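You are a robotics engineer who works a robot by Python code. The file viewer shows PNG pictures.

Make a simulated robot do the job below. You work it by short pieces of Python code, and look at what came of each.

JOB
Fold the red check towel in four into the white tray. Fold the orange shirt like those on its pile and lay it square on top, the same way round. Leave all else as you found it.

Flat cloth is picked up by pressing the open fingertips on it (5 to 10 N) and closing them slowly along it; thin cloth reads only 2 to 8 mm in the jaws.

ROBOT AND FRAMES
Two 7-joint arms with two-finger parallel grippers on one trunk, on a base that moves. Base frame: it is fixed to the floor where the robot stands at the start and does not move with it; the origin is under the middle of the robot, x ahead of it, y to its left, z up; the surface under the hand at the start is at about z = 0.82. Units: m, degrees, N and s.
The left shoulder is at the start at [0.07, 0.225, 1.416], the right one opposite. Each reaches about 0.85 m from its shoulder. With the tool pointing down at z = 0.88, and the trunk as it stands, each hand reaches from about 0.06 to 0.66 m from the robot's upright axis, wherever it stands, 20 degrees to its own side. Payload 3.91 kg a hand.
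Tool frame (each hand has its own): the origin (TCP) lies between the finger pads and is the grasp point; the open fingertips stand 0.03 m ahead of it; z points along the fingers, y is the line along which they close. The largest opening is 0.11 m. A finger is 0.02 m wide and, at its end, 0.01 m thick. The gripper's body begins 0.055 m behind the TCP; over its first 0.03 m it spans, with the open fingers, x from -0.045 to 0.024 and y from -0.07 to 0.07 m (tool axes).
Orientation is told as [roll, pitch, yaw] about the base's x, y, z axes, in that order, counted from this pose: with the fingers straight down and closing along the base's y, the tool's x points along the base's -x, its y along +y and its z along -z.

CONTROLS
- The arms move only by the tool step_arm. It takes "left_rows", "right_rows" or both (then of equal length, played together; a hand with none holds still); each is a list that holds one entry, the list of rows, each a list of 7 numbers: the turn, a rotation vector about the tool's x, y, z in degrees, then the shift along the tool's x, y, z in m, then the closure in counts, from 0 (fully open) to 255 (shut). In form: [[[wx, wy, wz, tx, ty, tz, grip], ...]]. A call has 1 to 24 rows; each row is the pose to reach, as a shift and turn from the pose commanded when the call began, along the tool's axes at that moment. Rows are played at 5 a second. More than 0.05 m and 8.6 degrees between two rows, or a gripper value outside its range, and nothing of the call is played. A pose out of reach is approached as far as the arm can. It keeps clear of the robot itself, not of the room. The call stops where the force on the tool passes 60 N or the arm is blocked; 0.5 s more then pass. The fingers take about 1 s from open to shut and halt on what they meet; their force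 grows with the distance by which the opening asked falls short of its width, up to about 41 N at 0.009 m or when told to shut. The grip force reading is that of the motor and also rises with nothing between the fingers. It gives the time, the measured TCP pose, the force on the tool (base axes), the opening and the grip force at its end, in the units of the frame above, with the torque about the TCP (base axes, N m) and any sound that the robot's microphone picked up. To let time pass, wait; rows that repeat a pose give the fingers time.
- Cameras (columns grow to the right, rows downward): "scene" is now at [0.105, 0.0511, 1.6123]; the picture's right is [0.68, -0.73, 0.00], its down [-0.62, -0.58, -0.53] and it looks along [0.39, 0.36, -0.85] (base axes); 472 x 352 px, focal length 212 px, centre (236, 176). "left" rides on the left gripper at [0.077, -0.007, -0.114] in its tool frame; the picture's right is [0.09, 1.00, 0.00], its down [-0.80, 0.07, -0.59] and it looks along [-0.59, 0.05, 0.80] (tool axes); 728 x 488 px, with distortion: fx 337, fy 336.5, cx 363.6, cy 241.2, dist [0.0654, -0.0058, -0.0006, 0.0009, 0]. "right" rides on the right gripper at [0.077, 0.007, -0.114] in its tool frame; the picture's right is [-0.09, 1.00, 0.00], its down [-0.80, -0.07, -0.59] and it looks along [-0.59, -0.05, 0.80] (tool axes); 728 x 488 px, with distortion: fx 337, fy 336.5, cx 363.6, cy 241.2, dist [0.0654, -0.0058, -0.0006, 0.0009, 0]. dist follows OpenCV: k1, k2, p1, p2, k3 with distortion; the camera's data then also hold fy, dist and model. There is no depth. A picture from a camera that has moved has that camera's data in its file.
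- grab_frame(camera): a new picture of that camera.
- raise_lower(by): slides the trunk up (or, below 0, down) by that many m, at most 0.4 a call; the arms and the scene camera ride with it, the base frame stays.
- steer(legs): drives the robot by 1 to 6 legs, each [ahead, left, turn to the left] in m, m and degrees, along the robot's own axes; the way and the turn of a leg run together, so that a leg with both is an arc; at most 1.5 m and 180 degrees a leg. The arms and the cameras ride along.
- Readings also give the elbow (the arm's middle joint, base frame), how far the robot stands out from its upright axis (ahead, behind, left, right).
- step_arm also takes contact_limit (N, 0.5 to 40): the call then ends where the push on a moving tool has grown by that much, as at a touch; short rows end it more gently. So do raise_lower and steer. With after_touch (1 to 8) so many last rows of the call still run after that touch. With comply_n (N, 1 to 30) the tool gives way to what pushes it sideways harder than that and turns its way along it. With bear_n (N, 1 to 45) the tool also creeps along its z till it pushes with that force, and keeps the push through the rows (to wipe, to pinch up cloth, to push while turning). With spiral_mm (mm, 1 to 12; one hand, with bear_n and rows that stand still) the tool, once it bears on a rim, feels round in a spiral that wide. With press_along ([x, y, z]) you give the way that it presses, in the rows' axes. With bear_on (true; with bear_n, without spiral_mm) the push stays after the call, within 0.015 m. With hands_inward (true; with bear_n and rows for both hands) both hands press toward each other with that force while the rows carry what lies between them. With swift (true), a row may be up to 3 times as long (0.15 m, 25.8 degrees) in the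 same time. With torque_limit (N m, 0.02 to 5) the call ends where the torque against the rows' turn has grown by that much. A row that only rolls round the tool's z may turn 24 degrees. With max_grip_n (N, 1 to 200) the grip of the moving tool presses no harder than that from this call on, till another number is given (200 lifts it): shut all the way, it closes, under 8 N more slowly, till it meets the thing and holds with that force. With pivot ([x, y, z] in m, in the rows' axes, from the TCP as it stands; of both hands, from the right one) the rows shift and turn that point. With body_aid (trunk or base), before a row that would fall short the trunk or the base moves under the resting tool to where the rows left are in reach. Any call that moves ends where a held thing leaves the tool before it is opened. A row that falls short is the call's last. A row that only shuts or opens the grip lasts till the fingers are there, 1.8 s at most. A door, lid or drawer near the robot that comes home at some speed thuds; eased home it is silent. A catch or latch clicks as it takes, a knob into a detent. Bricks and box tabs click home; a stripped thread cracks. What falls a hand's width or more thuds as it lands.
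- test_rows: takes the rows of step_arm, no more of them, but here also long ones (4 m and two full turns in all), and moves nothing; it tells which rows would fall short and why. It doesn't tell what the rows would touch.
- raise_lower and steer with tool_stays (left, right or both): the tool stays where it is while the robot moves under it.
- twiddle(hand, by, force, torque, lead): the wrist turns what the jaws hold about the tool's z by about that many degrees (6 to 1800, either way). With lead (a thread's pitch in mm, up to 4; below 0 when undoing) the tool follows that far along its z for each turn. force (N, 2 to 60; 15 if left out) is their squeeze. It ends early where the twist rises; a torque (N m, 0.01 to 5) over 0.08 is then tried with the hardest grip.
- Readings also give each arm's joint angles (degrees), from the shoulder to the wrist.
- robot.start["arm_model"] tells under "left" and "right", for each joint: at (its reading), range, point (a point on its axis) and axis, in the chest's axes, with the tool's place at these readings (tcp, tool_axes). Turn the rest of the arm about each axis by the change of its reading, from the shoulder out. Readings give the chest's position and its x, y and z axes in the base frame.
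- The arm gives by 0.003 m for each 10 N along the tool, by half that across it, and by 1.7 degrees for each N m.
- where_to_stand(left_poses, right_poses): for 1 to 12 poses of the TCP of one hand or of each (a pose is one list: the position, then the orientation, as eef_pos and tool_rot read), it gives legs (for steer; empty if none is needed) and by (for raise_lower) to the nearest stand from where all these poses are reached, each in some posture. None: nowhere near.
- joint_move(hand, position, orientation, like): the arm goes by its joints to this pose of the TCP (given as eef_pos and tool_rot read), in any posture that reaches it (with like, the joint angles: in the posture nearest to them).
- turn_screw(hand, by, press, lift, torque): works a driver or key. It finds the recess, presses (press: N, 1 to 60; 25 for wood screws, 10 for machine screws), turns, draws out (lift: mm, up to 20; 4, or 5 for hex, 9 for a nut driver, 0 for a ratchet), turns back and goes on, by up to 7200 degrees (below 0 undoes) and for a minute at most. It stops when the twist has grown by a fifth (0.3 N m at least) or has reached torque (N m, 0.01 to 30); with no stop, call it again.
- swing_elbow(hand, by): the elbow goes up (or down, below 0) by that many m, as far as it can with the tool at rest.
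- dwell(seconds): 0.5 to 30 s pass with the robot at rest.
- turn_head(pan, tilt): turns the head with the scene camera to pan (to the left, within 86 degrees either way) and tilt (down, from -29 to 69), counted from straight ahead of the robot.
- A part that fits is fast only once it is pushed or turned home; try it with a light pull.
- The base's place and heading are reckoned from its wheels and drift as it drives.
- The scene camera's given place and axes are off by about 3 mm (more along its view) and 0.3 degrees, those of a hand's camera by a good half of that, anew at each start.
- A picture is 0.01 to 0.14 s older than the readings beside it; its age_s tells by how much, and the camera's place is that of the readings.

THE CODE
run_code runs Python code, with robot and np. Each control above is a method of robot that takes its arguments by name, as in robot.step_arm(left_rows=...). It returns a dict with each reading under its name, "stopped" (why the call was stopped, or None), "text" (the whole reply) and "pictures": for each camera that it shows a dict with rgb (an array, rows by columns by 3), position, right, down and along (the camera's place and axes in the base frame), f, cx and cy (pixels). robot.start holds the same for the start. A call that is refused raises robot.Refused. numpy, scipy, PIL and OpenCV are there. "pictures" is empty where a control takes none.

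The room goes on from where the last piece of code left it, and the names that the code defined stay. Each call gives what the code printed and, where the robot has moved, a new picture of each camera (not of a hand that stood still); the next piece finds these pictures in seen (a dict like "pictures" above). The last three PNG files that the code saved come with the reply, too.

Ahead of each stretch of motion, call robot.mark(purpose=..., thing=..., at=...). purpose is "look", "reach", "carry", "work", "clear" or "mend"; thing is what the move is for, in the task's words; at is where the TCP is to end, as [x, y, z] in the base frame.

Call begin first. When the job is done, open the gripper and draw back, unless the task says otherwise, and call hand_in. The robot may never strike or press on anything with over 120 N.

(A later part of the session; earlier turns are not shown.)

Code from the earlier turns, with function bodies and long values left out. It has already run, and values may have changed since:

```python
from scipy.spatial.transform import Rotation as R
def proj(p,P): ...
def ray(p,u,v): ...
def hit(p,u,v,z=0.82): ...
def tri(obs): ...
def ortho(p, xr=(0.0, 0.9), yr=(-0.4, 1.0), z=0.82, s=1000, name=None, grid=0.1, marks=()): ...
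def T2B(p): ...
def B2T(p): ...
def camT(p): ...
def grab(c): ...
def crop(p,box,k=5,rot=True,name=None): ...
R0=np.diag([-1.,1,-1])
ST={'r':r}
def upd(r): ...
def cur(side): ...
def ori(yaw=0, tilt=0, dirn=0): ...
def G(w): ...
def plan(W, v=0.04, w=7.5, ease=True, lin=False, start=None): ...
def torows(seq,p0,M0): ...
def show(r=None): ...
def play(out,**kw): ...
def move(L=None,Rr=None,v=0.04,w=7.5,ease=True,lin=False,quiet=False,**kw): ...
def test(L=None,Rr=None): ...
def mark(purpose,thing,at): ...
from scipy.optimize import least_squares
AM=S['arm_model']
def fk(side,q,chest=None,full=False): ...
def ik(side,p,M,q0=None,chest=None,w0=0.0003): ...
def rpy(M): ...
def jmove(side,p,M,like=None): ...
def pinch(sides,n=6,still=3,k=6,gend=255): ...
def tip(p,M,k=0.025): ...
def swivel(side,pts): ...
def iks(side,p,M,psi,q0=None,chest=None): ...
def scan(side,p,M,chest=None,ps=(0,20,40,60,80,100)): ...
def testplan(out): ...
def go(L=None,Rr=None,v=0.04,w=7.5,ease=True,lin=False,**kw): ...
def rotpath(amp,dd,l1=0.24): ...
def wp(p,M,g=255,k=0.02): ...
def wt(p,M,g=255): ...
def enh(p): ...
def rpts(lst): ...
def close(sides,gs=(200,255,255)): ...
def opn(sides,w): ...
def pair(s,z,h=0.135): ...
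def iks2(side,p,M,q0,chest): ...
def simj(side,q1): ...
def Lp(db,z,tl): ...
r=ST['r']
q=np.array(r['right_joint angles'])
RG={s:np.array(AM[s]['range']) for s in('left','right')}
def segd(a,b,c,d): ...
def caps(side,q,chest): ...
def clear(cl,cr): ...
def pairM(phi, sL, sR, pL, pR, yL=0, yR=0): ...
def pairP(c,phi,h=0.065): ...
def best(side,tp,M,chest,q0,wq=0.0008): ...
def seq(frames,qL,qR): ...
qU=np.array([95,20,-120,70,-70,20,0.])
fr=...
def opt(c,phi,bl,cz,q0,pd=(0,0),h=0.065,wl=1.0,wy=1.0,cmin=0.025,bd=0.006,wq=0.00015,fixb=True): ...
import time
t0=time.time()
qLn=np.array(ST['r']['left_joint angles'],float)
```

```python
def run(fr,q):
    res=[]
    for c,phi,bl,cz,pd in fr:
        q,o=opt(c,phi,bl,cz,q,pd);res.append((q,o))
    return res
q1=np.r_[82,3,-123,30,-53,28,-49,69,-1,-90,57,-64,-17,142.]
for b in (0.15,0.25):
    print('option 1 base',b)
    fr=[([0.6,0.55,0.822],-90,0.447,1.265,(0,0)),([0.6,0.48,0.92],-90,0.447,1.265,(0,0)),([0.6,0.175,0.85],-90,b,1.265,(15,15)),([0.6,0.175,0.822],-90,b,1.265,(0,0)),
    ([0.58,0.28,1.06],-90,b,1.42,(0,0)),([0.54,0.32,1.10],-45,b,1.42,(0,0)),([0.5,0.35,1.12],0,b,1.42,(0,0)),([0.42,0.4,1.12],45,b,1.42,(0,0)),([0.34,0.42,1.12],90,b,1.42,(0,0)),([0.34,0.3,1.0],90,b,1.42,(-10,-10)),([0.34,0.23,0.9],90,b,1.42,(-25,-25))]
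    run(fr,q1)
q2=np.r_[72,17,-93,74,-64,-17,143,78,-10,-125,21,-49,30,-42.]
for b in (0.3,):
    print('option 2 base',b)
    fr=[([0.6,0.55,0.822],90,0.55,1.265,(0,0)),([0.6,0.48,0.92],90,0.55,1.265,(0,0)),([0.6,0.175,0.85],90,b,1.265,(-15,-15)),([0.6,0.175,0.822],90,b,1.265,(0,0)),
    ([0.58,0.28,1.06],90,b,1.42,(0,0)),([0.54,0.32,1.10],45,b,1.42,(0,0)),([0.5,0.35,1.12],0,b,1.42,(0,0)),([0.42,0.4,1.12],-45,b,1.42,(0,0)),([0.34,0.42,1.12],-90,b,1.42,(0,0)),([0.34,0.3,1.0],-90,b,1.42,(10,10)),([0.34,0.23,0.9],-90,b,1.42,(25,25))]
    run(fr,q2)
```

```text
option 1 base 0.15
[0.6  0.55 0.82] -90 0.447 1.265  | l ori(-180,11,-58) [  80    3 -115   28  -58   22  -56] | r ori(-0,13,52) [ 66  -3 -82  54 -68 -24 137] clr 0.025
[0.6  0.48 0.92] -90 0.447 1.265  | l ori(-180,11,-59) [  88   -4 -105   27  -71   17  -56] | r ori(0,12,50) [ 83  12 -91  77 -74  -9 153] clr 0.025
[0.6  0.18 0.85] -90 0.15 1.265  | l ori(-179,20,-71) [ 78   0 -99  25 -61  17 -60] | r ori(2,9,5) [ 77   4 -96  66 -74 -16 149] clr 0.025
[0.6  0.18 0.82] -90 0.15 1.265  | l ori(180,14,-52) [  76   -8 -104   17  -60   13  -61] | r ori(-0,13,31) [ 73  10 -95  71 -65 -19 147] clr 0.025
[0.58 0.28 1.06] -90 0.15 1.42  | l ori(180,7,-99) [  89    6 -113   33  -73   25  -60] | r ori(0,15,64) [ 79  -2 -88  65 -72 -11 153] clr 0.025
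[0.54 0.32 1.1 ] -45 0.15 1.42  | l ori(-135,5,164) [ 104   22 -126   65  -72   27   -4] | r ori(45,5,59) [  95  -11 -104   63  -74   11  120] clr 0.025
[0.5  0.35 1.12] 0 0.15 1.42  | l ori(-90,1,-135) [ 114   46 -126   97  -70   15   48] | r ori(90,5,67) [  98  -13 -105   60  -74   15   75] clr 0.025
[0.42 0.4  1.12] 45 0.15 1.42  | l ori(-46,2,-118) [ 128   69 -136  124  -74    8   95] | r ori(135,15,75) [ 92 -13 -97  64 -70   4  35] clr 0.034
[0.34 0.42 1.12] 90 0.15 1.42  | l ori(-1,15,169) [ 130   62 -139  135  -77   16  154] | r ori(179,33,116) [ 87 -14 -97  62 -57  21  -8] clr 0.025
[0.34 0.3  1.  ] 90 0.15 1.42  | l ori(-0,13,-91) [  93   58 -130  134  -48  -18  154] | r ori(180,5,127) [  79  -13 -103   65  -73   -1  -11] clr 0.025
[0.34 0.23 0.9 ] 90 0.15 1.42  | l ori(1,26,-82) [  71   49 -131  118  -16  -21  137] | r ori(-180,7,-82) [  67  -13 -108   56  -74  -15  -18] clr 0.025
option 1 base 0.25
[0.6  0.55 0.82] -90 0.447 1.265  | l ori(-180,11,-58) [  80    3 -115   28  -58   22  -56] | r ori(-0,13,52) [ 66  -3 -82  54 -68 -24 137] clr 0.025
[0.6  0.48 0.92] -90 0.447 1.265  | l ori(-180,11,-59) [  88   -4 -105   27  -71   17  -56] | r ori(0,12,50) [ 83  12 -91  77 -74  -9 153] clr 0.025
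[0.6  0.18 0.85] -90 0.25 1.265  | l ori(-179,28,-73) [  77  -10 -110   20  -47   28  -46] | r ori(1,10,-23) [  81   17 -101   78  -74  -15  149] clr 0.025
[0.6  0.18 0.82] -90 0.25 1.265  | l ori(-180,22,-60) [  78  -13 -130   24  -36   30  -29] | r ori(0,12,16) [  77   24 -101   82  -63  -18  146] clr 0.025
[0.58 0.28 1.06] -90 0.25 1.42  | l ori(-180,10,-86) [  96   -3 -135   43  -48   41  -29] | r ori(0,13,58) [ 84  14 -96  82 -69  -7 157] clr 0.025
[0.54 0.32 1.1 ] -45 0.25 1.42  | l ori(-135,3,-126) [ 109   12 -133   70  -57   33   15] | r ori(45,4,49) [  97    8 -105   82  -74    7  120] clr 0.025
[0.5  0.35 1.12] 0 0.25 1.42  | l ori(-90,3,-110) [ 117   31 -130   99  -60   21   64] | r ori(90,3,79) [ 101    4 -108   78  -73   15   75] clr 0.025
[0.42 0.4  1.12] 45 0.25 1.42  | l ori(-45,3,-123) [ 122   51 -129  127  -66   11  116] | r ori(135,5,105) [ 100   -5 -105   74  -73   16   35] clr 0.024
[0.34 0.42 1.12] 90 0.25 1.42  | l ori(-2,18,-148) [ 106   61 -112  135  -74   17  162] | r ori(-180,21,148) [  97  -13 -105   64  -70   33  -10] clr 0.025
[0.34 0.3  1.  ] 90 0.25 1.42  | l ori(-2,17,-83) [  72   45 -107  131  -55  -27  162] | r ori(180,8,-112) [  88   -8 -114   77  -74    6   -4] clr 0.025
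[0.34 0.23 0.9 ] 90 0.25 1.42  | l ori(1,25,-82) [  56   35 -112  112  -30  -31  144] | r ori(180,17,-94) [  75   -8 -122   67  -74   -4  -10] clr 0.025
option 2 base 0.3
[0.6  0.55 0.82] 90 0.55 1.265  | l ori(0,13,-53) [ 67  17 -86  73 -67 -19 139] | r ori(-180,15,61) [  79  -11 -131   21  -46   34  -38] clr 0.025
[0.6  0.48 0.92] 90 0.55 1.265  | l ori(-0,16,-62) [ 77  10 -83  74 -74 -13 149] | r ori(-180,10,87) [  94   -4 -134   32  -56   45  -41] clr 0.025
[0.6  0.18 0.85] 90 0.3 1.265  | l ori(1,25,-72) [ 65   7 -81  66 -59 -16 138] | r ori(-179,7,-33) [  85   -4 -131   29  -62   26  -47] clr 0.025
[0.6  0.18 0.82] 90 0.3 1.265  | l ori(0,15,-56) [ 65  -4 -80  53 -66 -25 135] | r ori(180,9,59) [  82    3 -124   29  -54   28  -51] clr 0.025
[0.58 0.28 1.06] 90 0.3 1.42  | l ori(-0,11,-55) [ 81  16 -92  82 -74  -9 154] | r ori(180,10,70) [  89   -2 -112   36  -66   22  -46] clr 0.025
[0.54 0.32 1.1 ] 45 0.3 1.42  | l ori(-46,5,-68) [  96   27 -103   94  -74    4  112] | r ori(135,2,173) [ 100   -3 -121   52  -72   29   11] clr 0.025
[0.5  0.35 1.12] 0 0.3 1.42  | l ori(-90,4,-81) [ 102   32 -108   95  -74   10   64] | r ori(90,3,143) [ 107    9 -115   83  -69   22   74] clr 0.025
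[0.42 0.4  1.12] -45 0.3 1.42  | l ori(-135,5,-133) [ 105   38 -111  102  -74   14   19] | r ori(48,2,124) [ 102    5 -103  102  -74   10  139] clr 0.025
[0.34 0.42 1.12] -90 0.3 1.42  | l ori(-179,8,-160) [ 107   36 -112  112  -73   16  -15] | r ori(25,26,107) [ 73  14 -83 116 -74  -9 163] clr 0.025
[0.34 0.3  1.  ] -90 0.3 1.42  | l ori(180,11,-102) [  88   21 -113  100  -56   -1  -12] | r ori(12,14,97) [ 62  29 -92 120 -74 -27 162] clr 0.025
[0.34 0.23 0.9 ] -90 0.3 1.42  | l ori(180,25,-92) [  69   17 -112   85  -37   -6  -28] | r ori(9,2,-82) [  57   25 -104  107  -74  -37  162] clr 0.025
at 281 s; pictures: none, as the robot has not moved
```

```python
for b in (0.1,0.17,0.25):
    print('option 1 base',b)
    fr=[([0.6,0.175,0.85],-90,b,1.265,(-15,-15)),([0.6,0.175,0.822],-90,b,1.265,(0,0)),
    ([0.58,0.28,1.06],-90,b,1.44,(0,0)),([0.5,0.35,1.12],0,b,1.44,(0,0)),([0.42,0.38,1.12],45,b,1.44,(0,0)),([0.34,0.40,1.11],90,b,1.44,(0,0)),([0.34,0.3,1.03],90,b,1.44,(10,10)),([0.34,0.23,0.9],90,b,1.44,(30,30))]
    run(fr,q1)
for b in (0.3,0.38):
    print('option 2 base',b)
    fr=[([0.6,0.175,0.85],90,b,1.265,(15,15)),([0.6,0.175,0.822],90,b,1.265,(0,0)),
    ([0.58,0.28,1.06],90,b,1.44,(0,0)),([0.5,0.35,1.12],0,b,1.44,(0,0)),([0.42,0.38,1.12],-45,b,1.44,(0,0)),([0.34,0.40,1.11],-90,b,1.44,(0,0)),([0.34,0.3,1.03],-90,b,1.44,(-10,-10)),([0.34,0.23,0.9],-90,b,1.44,(-30,-30))]
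    run(fr,q2)
```

```text
option 1 base 0.1
[0.6  0.18 0.85] -90 0.1 1.265  | l ori(179,7,19) [  83  -10 -130   22  -62   26  -47] | r ori(-1,24,69) [ 63  14 -79  73 -61 -18 137] clr 0.025
[0.6  0.18 0.82] -90 0.1 1.265  | l ori(-180,11,-60) [  80   -3 -122   24  -55   28  -50] | r ori(-0,14,57) [ 64   4 -79  60 -69 -25 136] clr 0.025
[0.58 0.28 1.06] -90 0.1 1.44  | l ori(180,6,-112) [  90    8 -126   34  -67   35  -58] | r ori(-0,18,59) [ 69 -10 -78  55 -71 -26 144] clr 0.025
[0.5  0.35 1.12] 0 0.1 1.44  | l ori(-91,8,164) [ 114   41 -135   86  -70   24   40] | r ori(89,14,65) [ 86 -13 -91  56 -74  -4  69] clr 0.037
[0.42 0.38 1.12] 45 0.1 1.44  | l ori(-45,1,-88) [ 126   74 -137  122  -74    3   89] | r ori(135,20,74) [ 84 -14 -91  62 -67  -6  29] clr 0.041
[0.34 0.4  1.11] 90 0.1 1.44  | l ori(-6,15,-160) [ 125   78 -139  129  -80   11  132] | r ori(176,37,105) [ 78 -14 -94  61 -53   9 -11] clr 0.025
[0.34 0.3  1.03] 90 0.1 1.44  | l ori(-2,3,-163) [ 104   51 -137  135  -57  -14  162] | r ori(-179,16,111) [  79  -13 -102   64  -63    4  -14] clr 0.025
[0.34 0.23 0.9 ] 90 0.1 1.44  | l ori(-14,10,96) [  72   22 -125  107  -64  -27  162] | r ori(-179,30,97) [  59    9 -104   71  -39   -3  -36] clr 0.025
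option 1 base 0.17
[0.6  0.18 0.85] -90 0.17 1.265  | l ori(178,10,-21) [  84  -13 -133   26  -53   29  -37] | r ori(-2,21,60) [ 72  24 -91  83 -58 -13 144] clr 0.025
[0.6  0.18 0.82] -90 0.17 1.265  | l ori(180,14,-64) [  80  -10 -135   24  -43   37  -33] | r ori(0,13,53) [ 70  15 -90  72 -65 -17 141] clr 0.025
[0.58 0.28 1.06] -90 0.17 1.44  | l ori(-180,8,-111) [  92    1 -136   36  -56   44  -43] | r ori(0,16,65) [ 75   3 -87  69 -70 -14 151] clr 0.025
[0.5  0.35 1.12] 0 0.17 1.44  | l ori(-91,12,169) [ 112   31 -133   84  -70   29   47] | r ori(90,7,61) [  94   -7 -101   66  -74    7   74] clr 0.025
[0.42 0.38 1.12] 45 0.17 1.44  | l ori(-45,11,-157) [ 118   57 -132  117  -71   17   99] | r ori(135,10,96) [ 91 -11 -98  63 -74   9  31] clr 0.025
[0.34 0.4  1.11] 90 0.17 1.44  | l ori(-3,15,-139) [ 109   74 -122  135  -74    9  145] | r ori(178,22,117) [ 86 -13 -96  64 -66  13  -9] clr 0.025
[0.34 0.3  1.03] 90 0.17 1.44  | l ori(-9,6,-90) [  89   46 -120  134  -61  -20  162] | r ori(-180,11,108) [  81   -3 -102   78  -67   -1  -11] clr 0.025
[0.34 0.23 0.9 ] 90 0.17 1.44  | l ori(-12,7,93) [  59   18 -109  100  -74  -34  162] | r ori(-180,27,97) [  60   19 -102   79  -41   -5  -39] clr 0.027
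option 1 base 0.25
[0.6  0.18 0.85] -90 0.25 1.265  | l ori(-178,20,-50) [  82  -14 -124   27  -45   24  -31] | r ori(0,20,57) [ 65  36 -82  88 -62 -16 133] clr 0.025
[0.6  0.18 0.82] -90 0.25 1.265  | l ori(-180,22,-61) [  80  -13 -136   26  -31   32  -22] | r ori(0,12,19) [ 67  25 -86  80 -70 -25 139] clr 0.025
[0.58 0.28 1.06] -90 0.25 1.44  | l ori(-180,10,-84) [  94   -3 -136   42  -46   40  -28] | r ori(0,13,61) [ 75  14 -86  78 -74 -15 150] clr 0.025
[0.5  0.35 1.12] 0 0.25 1.44  | l ori(-91,6,179) [ 115   25 -133   92  -60   27   63] | r ori(89,5,68) [  95    7 -102   80  -74    7   74] clr 0.025
[0.42 0.38 1.12] 45 0.25 1.44  | l ori(-45,3,-61) [ 120   46 -131  128  -60    5  121] | r ori(135,3,106) [  97   -3 -105   76  -74   12   34] clr 0.025
[0.34 0.4  1.11] 90 0.25 1.44  | l ori(-6,14,-147) [  98   55 -110  135  -72    8  162] | r ori(-180,17,154) [  94  -12 -106   65  -72   27  -11] clr 0.025
[0.34 0.3  1.03] 90 0.25 1.44  | l ori(-12,11,-96) [  74   38 -103  128  -67  -22  162] | r ori(-180,8,119) [  84    9 -106   89  -67    0  -10] clr 0.025
[0.34 0.23 0.9 ] 90 0.25 1.44  | l ori(-11,3,120) [  56    8 -104   91  -74  -33  162] | r ori(-180,29,93) [  61   33 -106   88  -36   -2  -44] clr 0.025
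option 2 base 0.3
[0.6  0.18 0.85] 90 0.3 1.265  | l ori(-4,18,-29) [ 72  -3 -90  62 -66 -26 144] | r ori(180,15,88) [  82    1 -126   20  -57   42  -56] clr 0.025
[0.6  0.18 0.82] 90 0.3 1.265  | l ori(0,13,-55) [ 63  -6 -76  49 -68 -28 133] | r ori(180,10,59) [  81    5 -120   30  -55   25  -53] clr 0.025
[0.58 0.28 1.06] 90 0.3 1.44  | l ori(-0,11,-51) [ 78  15 -90  80 -74 -13 152] | r ori(180,10,68) [  85   -4 -109   31  -67   18  -50] clr 0.025
[0.5  0.35 1.12] 0 0.3 1.44  | l ori(-89,3,-76) [  99   31 -107   94  -74    7   64] | r ori(91,3,121) [ 103   10 -114   83  -68   17   72] clr 0.025
[0.42 0.38 1.12] -45 0.3 1.44  | l ori(-135,4,-127) [ 100   35 -108  101  -74   10   21] | r ori(47,3,104) [  98    9 -103  105  -74    5  138] clr 0.025
[0.34 0.4  1.11] -90 0.3 1.44  | l ori(-180,5,-160) [ 100   33 -110  110  -73    8  -13] | r ori(19,26,102) [ 66  19 -82 119 -74 -17 163] clr 0.025
[0.34 0.3  1.03] -90 0.3 1.44  | l ori(180,4,110) [  87    8 -109   92  -74   -2   -6] | r ori(4,19,83) [ 49  35 -81 125 -74 -35 162] clr 0.025
[0.34 0.23 0.9 ] -90 0.3 1.44  | l ori(-179,7,115) [  68  -13 -114   53  -70   -6  -18] | r ori(-2,17,85) [ 32  47 -82 112 -47 -36 130] clr 0.025
option 2 base 0.38
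[0.6  0.18 0.85] 90 0.38 1.265  | l ori(-2,22,-35) [ 60 -14 -73  50 -59 -43 127] | r ori(180,15,89) [  84    9 -131   25  -54   47  -58] clr 0.046
[0.6  0.18 0.82] 90 0.38 1.265  | l ori(0,22,-53) [ 58 -14 -71  44 -56 -35 123] | r ori(-180,3,29) [  82    3 -137   25  -55   37  -52] clr 0.025
[0.58 0.28 1.06] 90 0.38 1.44  | l ori(-1,17,-58) [ 67   6 -77  72 -74 -25 145] | r ori(180,4,95) [  90   -1 -128   34  -63   34  -46] clr 0.025
[0.5  0.35 1.12] 0 0.38 1.44  | l ori(-90,12,-53) [ 88  27 -94  96 -74  -5  68] | r ori(92,18,-156) [ 108    1 -133   69  -72   43   59] clr 0.025
[0.42 0.38 1.12] -45 0.38 1.44  | l ori(-135,9,-106) [  93   27 -100   96  -74    8   24] | r ori(47,3,-173) [ 107   19 -114  113  -68   12  136] clr 0.025
[0.34 0.4  1.11] -90 0.38 1.44  | l ori(180,8,-163) [  98   18 -107  100  -73   13   -8] | r ori(20,21,107) [ 72  31 -86 128 -74 -10 163] clr 0.025
[0.34 0.3  1.03] -90 0.38 1.44  | l ori(180,2,125) [  86   -4 -107   80  -74    0   -5] | r ori(2,15,78) [ 56  49 -87 133 -71 -32 162] clr 0.025
[0.34 0.23 0.9 ] -90 0.38 1.44  | l ori(-179,6,-104) [  61  -14 -102   50  -63  -14  -27] | r ori(-2,13,87) [ 39  58 -90 115 -46 -31 130] clr 0.025
at 281 s; pictures: none, as the robot has not moved
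```

```python
def opt2(c,phi,bl,cz,q0,pd=(0,0),h=0.065,w=(1,1,1),cmin=0.02,yw=(0,0),**k):
    PLp,PRp=pairP(c,phi,h);M0=pairM(phi,0,0,*pd,*yw)
    rg=np.r_[RG['left'],RG['right']];ch=[0.006,bl,cz];w=np.array(w)*0.1
    def f(q):
        pl,Ml,cl=caps('left',q[:7],ch);pr,Mr,cr=caps('right',q[7:],ch)
        mg=np.minimum(q-rg[:,0],rg[:,1]-q)
        dd=np.array([segd(a,b,c_,d)-r-s for a,b,r in cl[1:] for c_,d,s in cr[1:]])
        return np.r_[(pl+0.03*Ml[:,2]-PLp)*30,(pr+0.03*Mr[:,2]-PRp)*30,R.from_matrix(M0[0].T@Ml).as_rotvec()*w,R.from_matrix(M0[1].T@Mr).as_rotvec()*w,np.maximum(0,10-mg)*0.01,np.maximum(0,cmin-dd)*10,(q-q0)*0.00015]
    s=least_squares(f,np.clip(q0,rg[:,0]+1,rg[:,1]-1),bounds=(rg[:,0],rg[:,1]),max_nfev=40);q=s.x;txt='';out=[]
    for sd,qq in(('left',q[:7]),('right',q[7:])):
        p,M=fk(sd,qq,ch);z=M[:,2];tilt=np.degrees(np.arccos(-z[2]));dirn=np.degrees(np.arctan2(z[1],z[0]))
        Y=ori(0,tilt,dirn)@R0.T;yaw=R.from_matrix(Y.T@M@R0.T).as_euler('zyx',degrees=True)[0]
        txt+=' | %s ori(%.0f,%.0f,%.0f) %s'%(sd[0],yaw,tilt,dirn,np.round(qq).astype(int));out.append((yaw,tilt,dirn))
    print(np.round(c,2),phi,bl,cz,txt,'clr %.3f'%clear(caps('left',q[:7],ch)[2],caps('right',q[7:],ch)[2]))
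    return q,out
for pd in((10,3),(15,3),(10,0)):
    for cm in (0.005,0.02):
        q,o=opt2([0.601,0.553,0.822],-90,0.447,1.265,q1,pd,0.063,(5,1,3),cm)
ML=ori(-180,12,-70)
w=wt([0.655,0.556,0.93],ML)
qq,e,a,m=best('left',np.array([0.65,0.556,0.93]),ML,[0.006,0.447,1.265],np.array([88,5,-118,35,-62,25,-55.]));print(np.round(qq),e,a,m)
q0,e,a=ik('left',tip([0.585,0.54,0.90],ori(-100,5,180),0.03),ori(-100,5,180));print(np.round(q0),e,a)
for f in np.linspace(0,1,7):
    p,M,pts=fk('left',q0+(qq-q0)*f,full=True);print(np.round(p+0.03*M[:,2],3),np.round(M[:,2],2),'cam',np.round(p+M@[0.09,0,-0.114],2),'elbow',np.round(pts[3],2))
```

```text
[0.6  0.55 0.82] -90 0.447 1.265  | l ori(-179,13,-57) [  82    7 -121   37  -51   23  -48] | r ori(1,17,-6) [ 63 -11 -80  48 -72 -43 137] clr 0.005
[0.6  0.55 0.82] -90 0.447 1.265  | l ori(-179,13,-55) [  82    8 -117   38  -52   21  -49] | r ori(1,19,-5) [ 60  -9 -76  52 -70 -51 135] clr 0.020
[0.6  0.55 0.82] -90 0.447 1.265  | l ori(-179,16,-72) [  82    7 -122   34  -48   31  -48] | r ori(1,14,-8) [ 65 -13 -81  43 -73 -38 137] clr 0.005
[0.6  0.55 0.82] -90 0.447 1.265  | l ori(-179,17,-68) [  81   10 -117   37  -50   26  -51] | r ori(1,17,-5) [ 64 -11 -81  49 -71 -42 138] clr 0.020
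[0.6  0.55 0.82] -90 0.447 1.265  | l ori(-179,12,-59) [  81    6 -118   34  -54   23  -51] | r ori(0,13,3) [ 64 -10 -80  47 -72 -38 137] clr 0.005
[0.6  0.55 0.82] -90 0.447 1.265  | l ori(-179,13,-55) [  82    8 -119   39  -51   21  -48] | r ori(0,18,4) [ 64  -7 -83  54 -69 -40 141] clr 0.020
[  93.   15. -112.   50.  -65.   22.  -50.] 2.099861444198615e-07 7.264811876825287e-05 18.875759414900713
[  36.  -11.   -6.   68.  -10. -111.  -79.] 5.309533995311467e-06 0.001368022336969557
[0.585 0.54  0.9  ] [-0.09 -0.   -1.  ] cam [0.61 0.63 1.04] elbow [0.26 0.61 1.04]
[0.688 0.477 0.967] [ 0.41  0.06 -0.91] cam [0.67 0.55 1.12] elbow [0.3  0.63 1.07]
[0.733 0.395 1.016] [ 0.68 -0.09 -0.73] cam [0.69 0.47 1.16] elbow [0.33 0.65 1.11]
[0.729 0.34  1.013] [ 0.69 -0.3  -0.66] cam [0.69 0.42 1.16] elbow [0.35 0.66 1.15]
[0.705 0.351 0.969] [ 0.53 -0.39 -0.75] cam [0.7  0.42 1.13] elbow [0.36 0.68 1.19]
[0.678 0.436 0.928] [ 0.31 -0.32 -0.9 ] cam [0.72 0.48 1.09] elbow [0.37 0.71 1.23]
[0.647 0.561 0.927] [ 0.07 -0.19 -0.98] cam [0.73 0.59 1.07] elbow [0.36 0.73 1.28]
at 281 s; pictures: none, as the robot has not moved
```

```python
mark('clear','orange shirt near side',[0.585,0.54,0.93])
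opn(['left','right'],0.02)
ok=go(L=[wt([0.572,0.537,0.858],ori(-90,14,180),G(0.02)),wt([0.585,0.54,0.90],ori(-100,5,180),G(0.04))],
      Rr=[wt([0.634,0.25,0.875],ori(98,4,185),G(0.02)),wt([0.52,0.24,0.94],ori(45,10,10),G(0.04))])
PS=grab('scene')
ortho(enh(PS),(0.35,0.8),(0.05,0.65),z=0.825,s=1600,name='a.png',grid=0.05)
if ok:
    ML=ori(-180,13,-58)
    mark('reach','orange shirt hem corners',tip([0.664,0.553,0.827],ML,0.03))
    r=jmove('left',tip([0.655,0.556,0.915],ML,0.03),ML,like=[91,14,-113,48,-62,22,-50])
PS=grab('scene');PL=grab('left')
ortho(enh(PS),(0.35,0.8),(0.05,0.65),z=0.825,s=1600,name='b.png',grid=0.05)
ortho(enh(PL),(0.45,0.75),(0.35,0.65),z=0.828,s=2600,name='c.png',grid=0.05)
```

```text
10 rows: every row is in reach
left [0.5869 0.54   0.9296] z [-0.09  0.   -1.  ] y [ 0.98 -0.17 -0.09] F [ 0.3 -0.5 -2.9] gap 0.04 gf 0.1 q [36, -11, -7, 69, -10, -111, -78]
right [0.5145 0.2401 0.9689] z [ 0.17  0.03 -0.98] y [-0.7   0.71 -0.1 ] F [-0.5 -1.   0.7] gap 0.04 gf 0.0 q [97, 48, -106, 102, -71, -5, 99]
t 285.1 chest z 1.2653 stopped None ["left joints allow a turn about the tool's z of: [50.0, -50.0]", "right joints allow a turn about the tool's z of: [70.0, -280.0]"]
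left [0.6513 0.562  0.9443] z [ 0.12 -0.19 -0.97] y [-0.01 -0.98  0.19] F [-0.1 -1.3 -1.9] gap 0.04 gf 0.1 q [93, 16, -110, 54, -62, 17, -48]
right [0.5144 0.24   0.9691] z [ 0.17  0.03 -0.98] y [-0.7   0.71 -0.1 ] F [-0.4 -0.2 -0.2] gap 0.04 gf 0.1 q [98, 48, -106, 102, -72, -4, 99]
t 289.0 chest z 1.2623 stopped None []
at 289 s; pictures: scene, right, left, a.png, b.png, c.png
```

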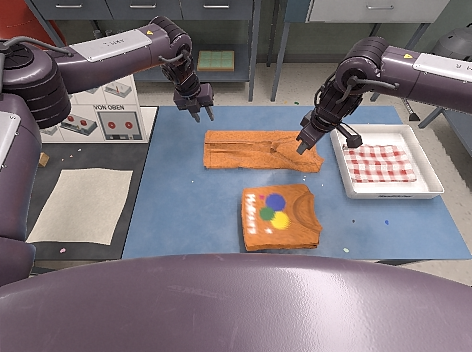

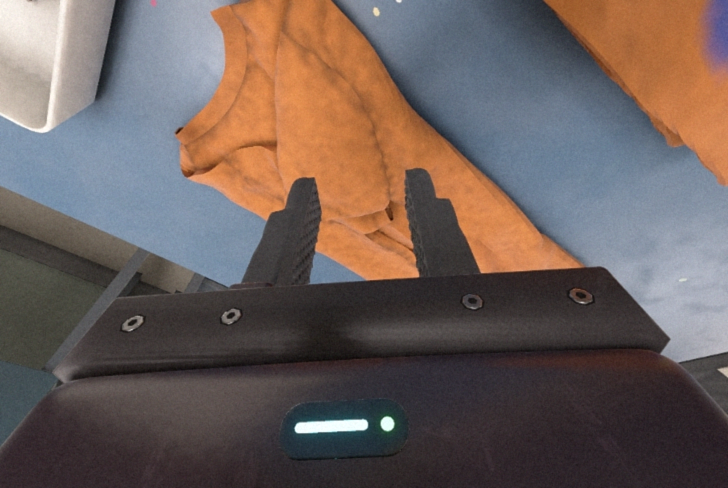

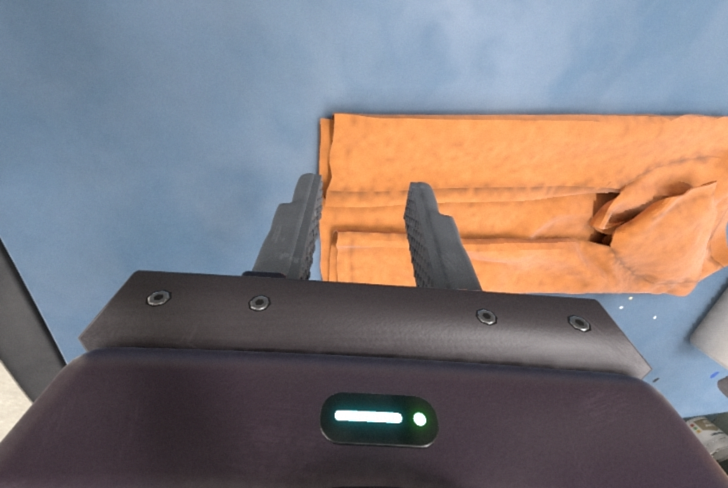

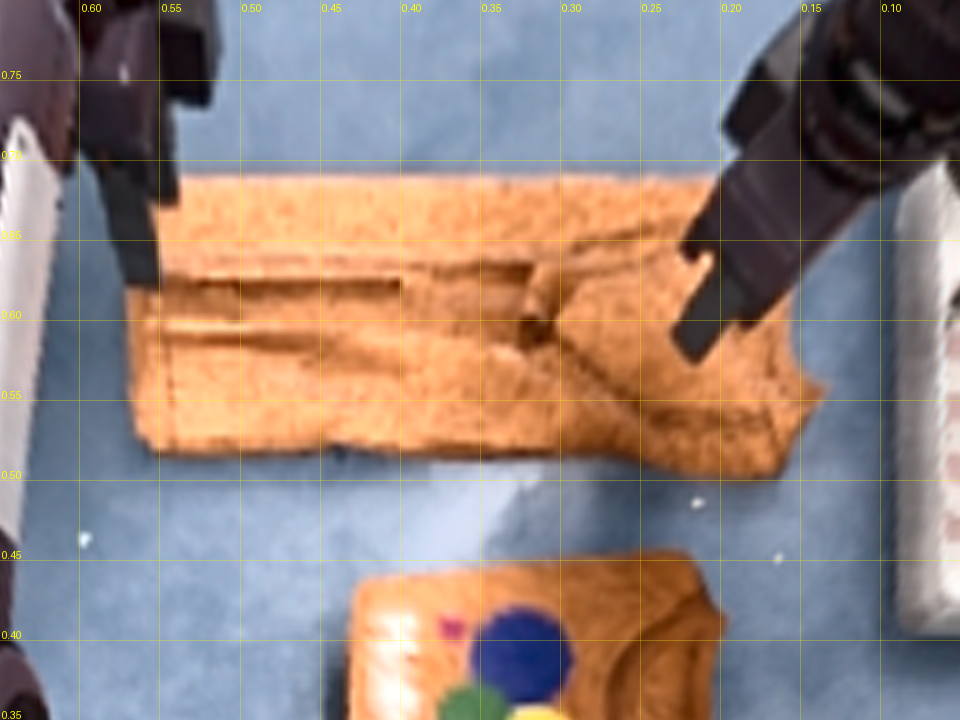

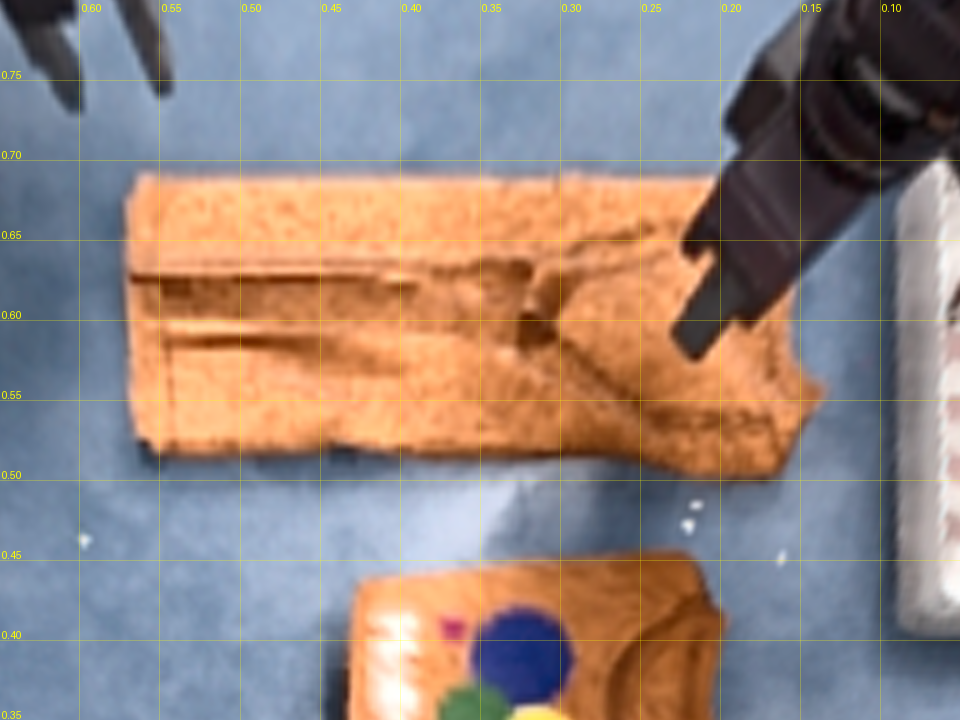

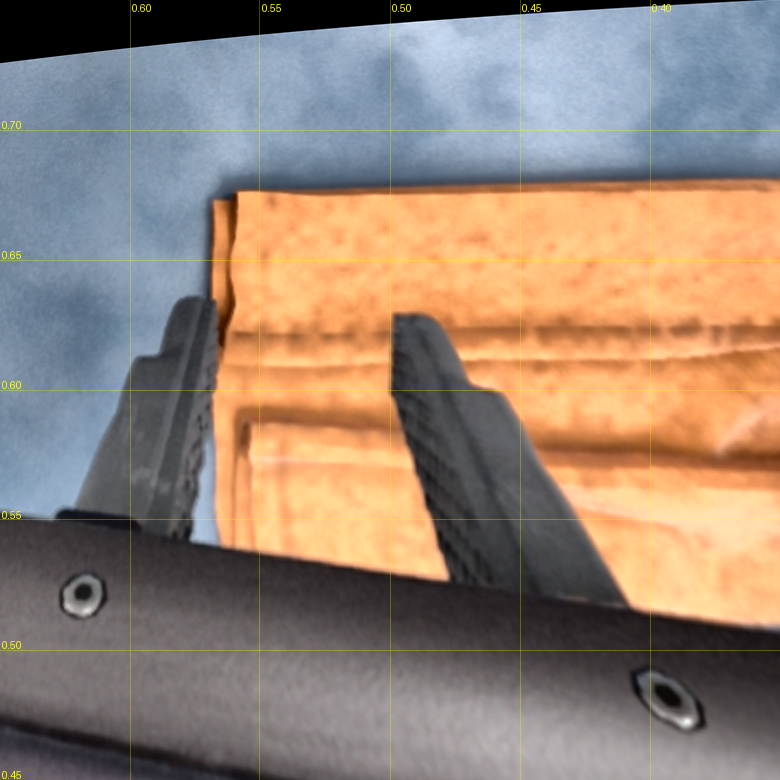

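```python
g=G(0.044)
def hemp(ML,MR):
    L=[wt([0.657,0.555,0.905],ML,g),wt([0.659,0.553,0.875],ML,g),wt([0.659,0.552,0.860],ML,g)]
    Rr=[wt([0.52,0.42,0.93],ori(15,14,5),g),wt([0.535,0.54,0.885],MR,g),wt([0.537,0.551,0.860],MR,g)]
    return L,Rr
for tl,tr in((12,10),(12,13),(13,16),(13,19)):
    ML=ori(-180,tl,-58);MR=ori(0,tr,-8)
    L,Rr=hemp(ML,MR);L.append(wt([0.659,0.552,0.823],ML,g));Rr.append(wt([0.537,0.551,0.823],MR,g))
    print(tl,tr,end=' ');testplan(plan({'left':L,'right':Rr}))
```

```text
12 10 11 rows: every row is in reach
12 13 11 rows: every row is in reach
13 16 11 rows: every row is in reach
13 19 11 rows: every row is in reach
at 289 s; pictures: scene
```

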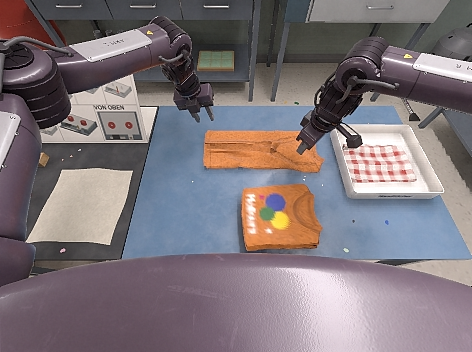

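```python
for dd in (0.56,0.58,0.60,0.63):
    print(dd,end=' ');test(L=[wt([0.659,0.553,0.875],ori(-180,12,-58)),wt([0.659,0.552,0.823],ori(-180,12,-58))],Rr=[wt([0.535,0.54,0.885],ori(0,14,-8)),wt([dd,0.551,0.823],ori(0,14,-8))])
ML=ori(-180,12,-58);MR=ori(0,15,-8)
L,Rr=hemp(ML,MR)
ok=go(L=L,Rr=Rr)
PS=grab('scene');PL=grab('left');PR=grab('right')
ortho(enh(PR),(0.45,0.75),(0.4,0.7),z=0.828,s=2600,name='b.png',grid=0.05)
ortho(enh(PL),(0.45,0.75),(0.4,0.7),z=0.828,s=2600,name='c.png',grid=0.05)
```

```text
0.56 every row is in reach
0.58 every row is in reach
0.6 right hand would fall short: row 2 (row 2: the arm would meet the robot's body; short by 0.021 m and 0.0 degrees; another posture of the arm reaches the last pose; with body_aid the robot looks for a place from which the rows are in reach)
0.63 right hand would fall short: row 2 (row 2: the arm would meet the other arm; short by 0.05 m and 0.0 degrees; no clear posture reaches the last pose from here; it does with the base 0.1 m ahead and 0.0 to the left; it does with the tool turned by [11.0, -9.0, 3.0] degrees about the base axes; with body_aid the robot looks for a place from which the rows are in reach)
10 rows: every row is in reach
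left [0.6558 0.5575 0.8893] z [ 0.11 -0.18 -0.98] y [-0.01 -0.98  0.18] F [-0.1 -0.9 -0.2] gap 0.0429 gf 0.0 q [86, 10, -114, 43, -58, 19, -50]
right [0.5306 0.5508 0.8883] z [ 0.26 -0.04 -0.97] y [ 0.    1.   -0.04] F [-0.4  0.1 -0.7] gap 0.0429 gf 0.1 q [82, -11, -104, 56, -72, -15, 158]
t 292.1 chest z 1.2677 stopped None ["left joints allow a turn about the tool's z of: [70.0, -310.0]", "right joints allow a turn about the tool's z of: [60.0, -130.0]"]
at 292 s; pictures: scene, right, left, b.png, c.png
```

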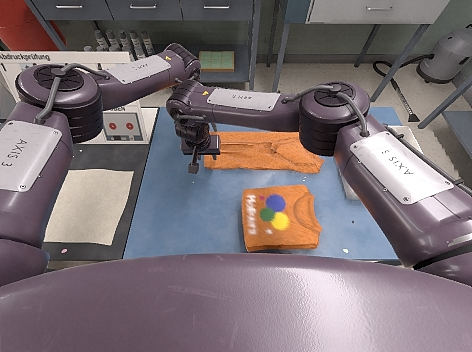

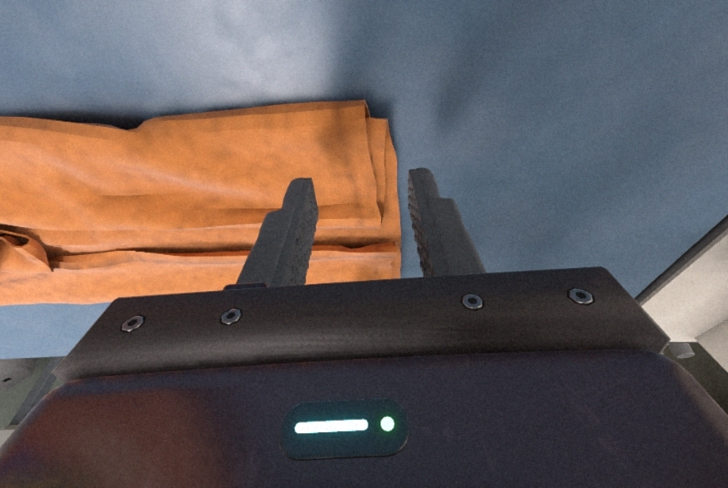

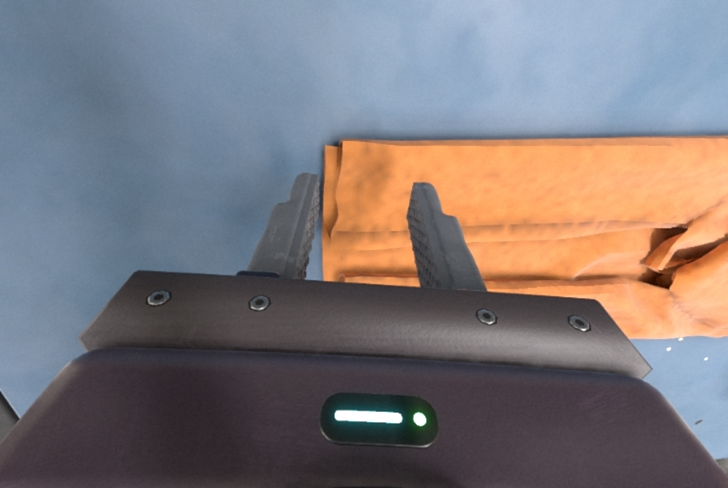

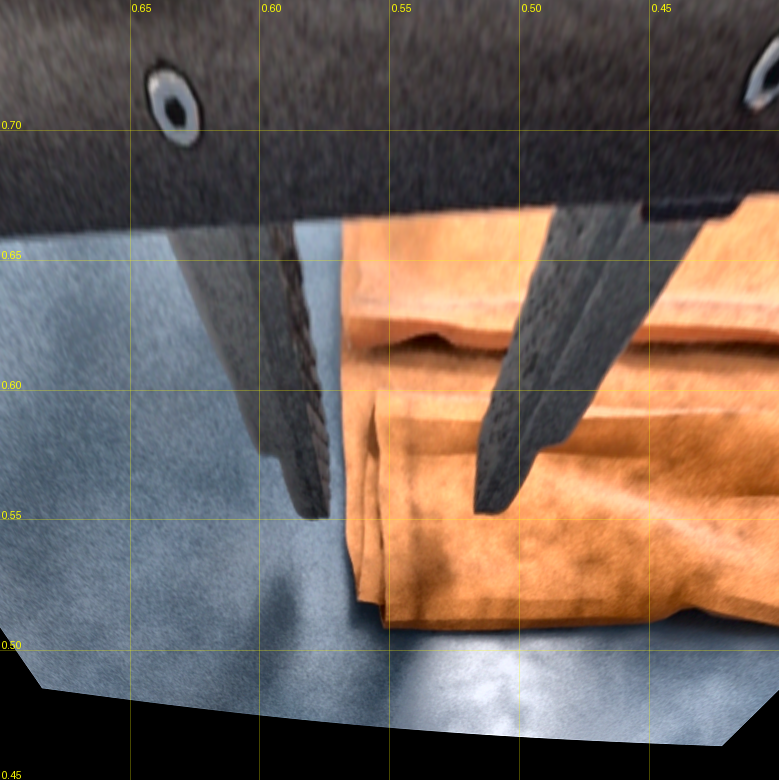

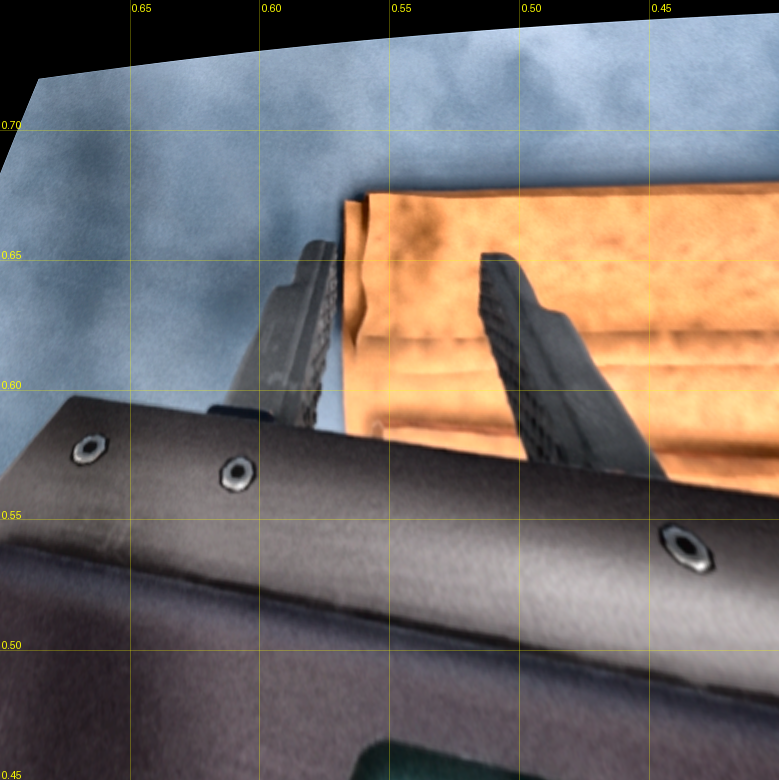

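```python
g=G(0.044)
for a,b in(((8,-40),(11,-12)),((9,-35),(12,-12)),((10,-30),(13,-10)),((12,-30),(15,-8))):
    ML=ori(-180,*a);MR=ori(0,*b)
    L=[wt([0.659,0.552,0.829],ML,g)];Rr=[wt([0.538,0.549,0.829],MR,g)]
    out=plan({'left':L+[wt([0.660,0.552,0.819],ML,g)],'right':Rr+[wt([0.54,0.549,0.819],MR,g)]},0.02)
    if testplan(out):break
print(a,b)
ok=go(L=L,Rr=Rr,v=0.02)
if ok:pinch(['left','right'],n=7)
PL=grab('left');PR=grab('right')
crop(enh(PR),(230,60,530,300),k=4,rot=False,name='a.png')
crop(enh(PL),(230,60,530,300),k=4,rot=False,name='b.png')
```

```text
4 rows: every row is in reach
(8, -40) (11, -12)
4 rows: every row is in reach
left [0.6564 0.5544 0.8579] z [ 0.1  -0.09 -0.99] y [-0.01 -1.    0.09] F [-0.8  0.4 -1.2] gap 0.0429 gf 0.0 q [64, 2, -39, 23, -68, -48, -96]
right [0.5318 0.5513 0.8585] z [ 0.19 -0.04 -0.98] y [ 0.01  1.   -0.04] F [-1.1  0.1 -0.3] gap 0.0429 gf 0.0 q [78, -15, -105, 46, -71, -11, 153]
t 295.3 chest z 1.2655 stopped None ["left joints allow a turn about the tool's z of: [80.0, -150.0]", "right joints allow a turn about the tool's z of: [70.0, -110.0]"]
left [0.6581 0.5523 0.8535] z [ 0.11 -0.09 -0.99] y [-0.   -1.    0.09] F [ 0.8 -2.2  7.6] gap 0.0078 gf 5.4 q [64, 2, -40, 21, -65, -47, -98]
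right [0.5333 0.5508 0.8546] z [ 0.19 -0.04 -0.98] y [ 0.01  1.   -0.04] F [-0.2  0.   6.8] gap 0.0041 gf 41.1 q [78, -15, -105, 45, -70, -11, 152]
t 307.8 chest z 1.2655 stopped None ["left joints allow a turn about the tool's z of: [40.0, -150.0]", "right joints allow a turn about the tool's z of: [70.0, -110.0]"]
at 308 s; pictures: scene, right, left, a.png, b.png
```

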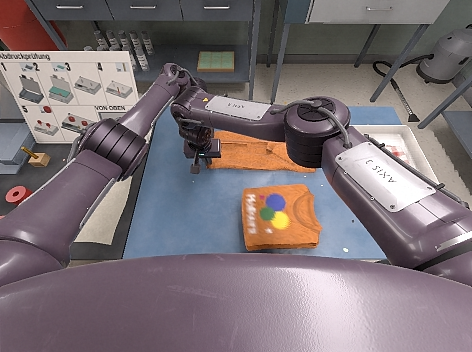

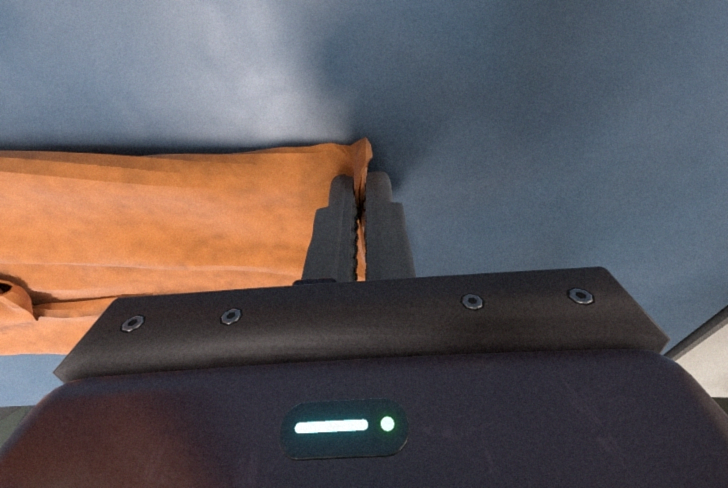

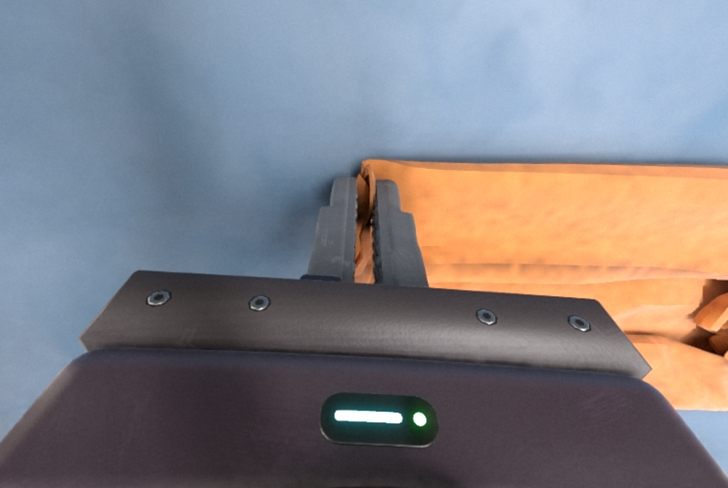

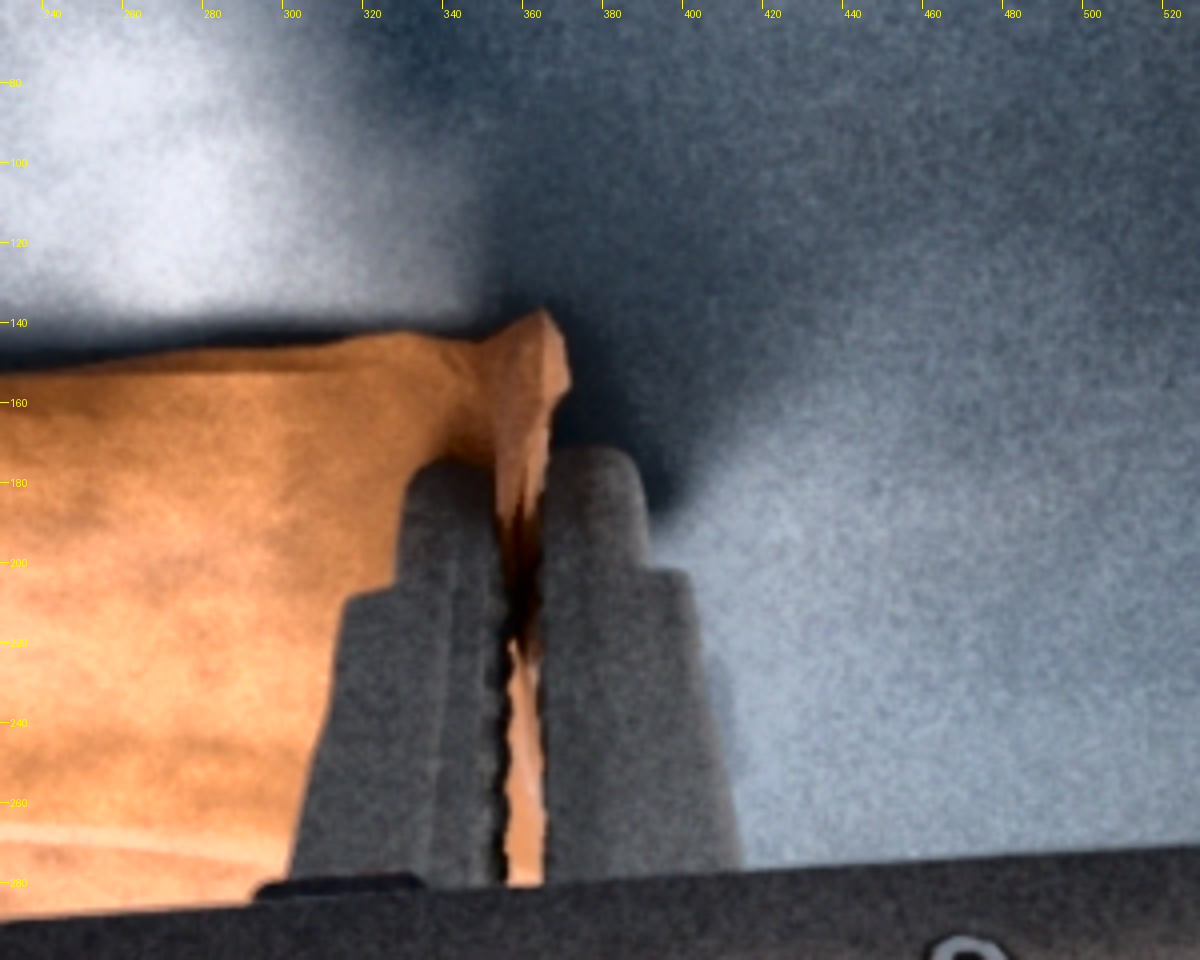

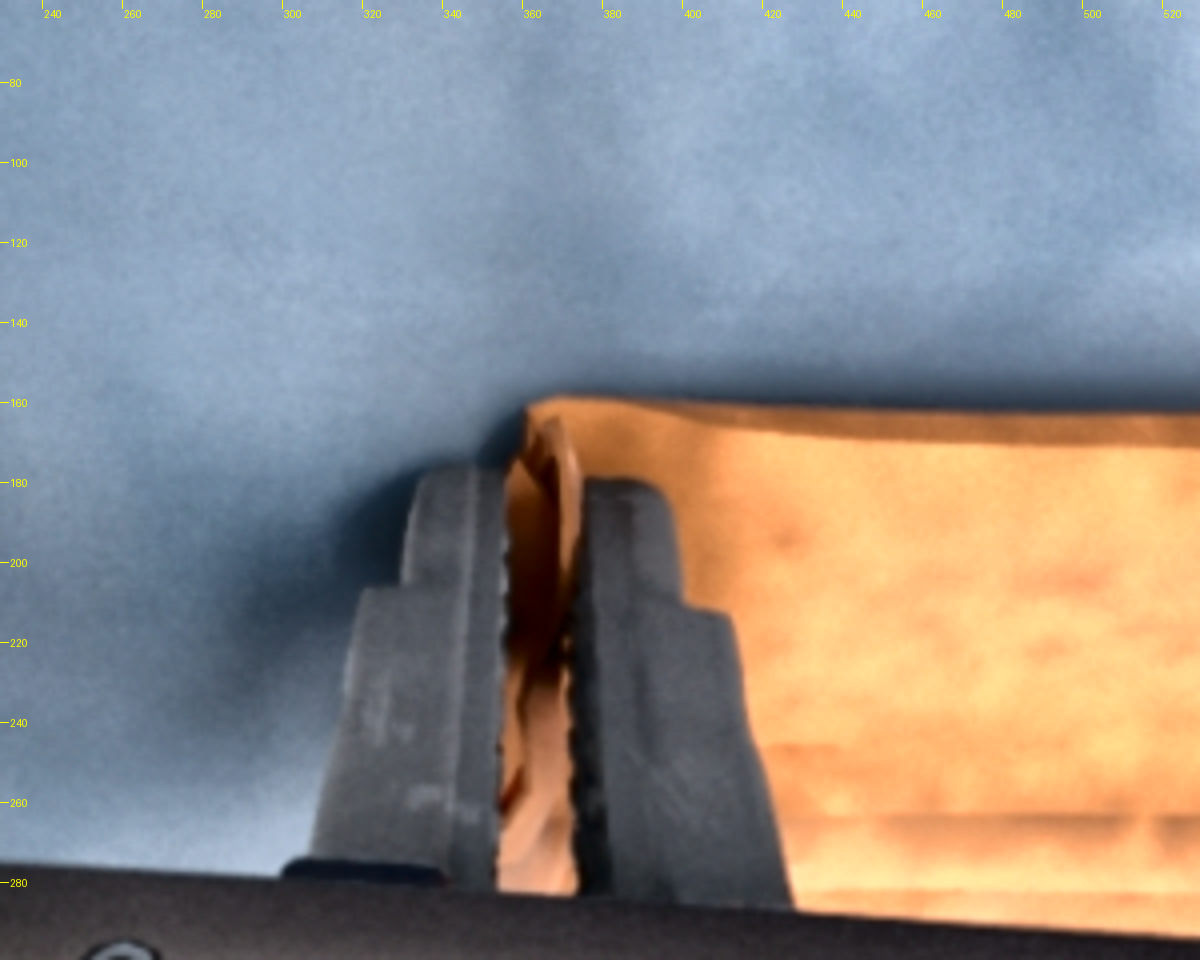

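```python
print(ST['r']['text'][:1500])
r=robot.grab_frame(camera='left');print(r['text'][:900])
```

```text
clock: 307.8
left_eef_pos: [0.5903, 0.6243, 0.8535]
left_tool_rot: [5.1, 6.3, -173.1]
left_wrist_force: [1.0, -2.1, 7.6]
left_mean force: [-0.55, -0.13, 6.72]
left_wrist_torque: [-0.04, 0.02, 0.08]
left_finger_gap: 0.0078
left_grip_force: 5.4
left_joint angles: [64.5, 1.5, -39.8, 20.6, -65.3, -46.9, -98.1]
left_elbow: [0.266, 0.705, 1.151]
right_eef_pos: [0.4665, 0.6085, 0.8546]
right_tool_rot: [-2.3, -10.8, 6.6]
right_wrist_force: [-0.2, 0.0, 6.8]
right_mean force: [-0.29, -0.49, 6.68]
right_wrist_torque: [0.02, 0.02, 0.08]
right_finger_gap: 0.0041
right_grip_force: 41.1
right_joint angles: [77.7, -15.2, -105.2, 44.7, -70.0, -10.8, 151.8]
right_elbow: [0.307, 0.36, 1.2]
left joints allow a turn about the tool's z of: [40.0, -150.0]
right joints allow a turn about the tool's z of: [70.0, -110.0]
trunk travel left (down, up): [-0.761, 0.179]
robot x, y, heading: [-0.0537, 0.4451, 6.8]
stands out: [0.75, 0.26, 0.29, 0.29]
chest position: [-0.0486, 0.4458, 1.2655]
chest axes: [[0.9926, 0.1216, -0.0032], [-0.1216, 0.9926, -0.0006], [0.0031, 0.001, 1.0]]
head pan, tilt: [-0.1, 60.0]
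taken
at 308 s; pictures: none, as the robot has not moved
```

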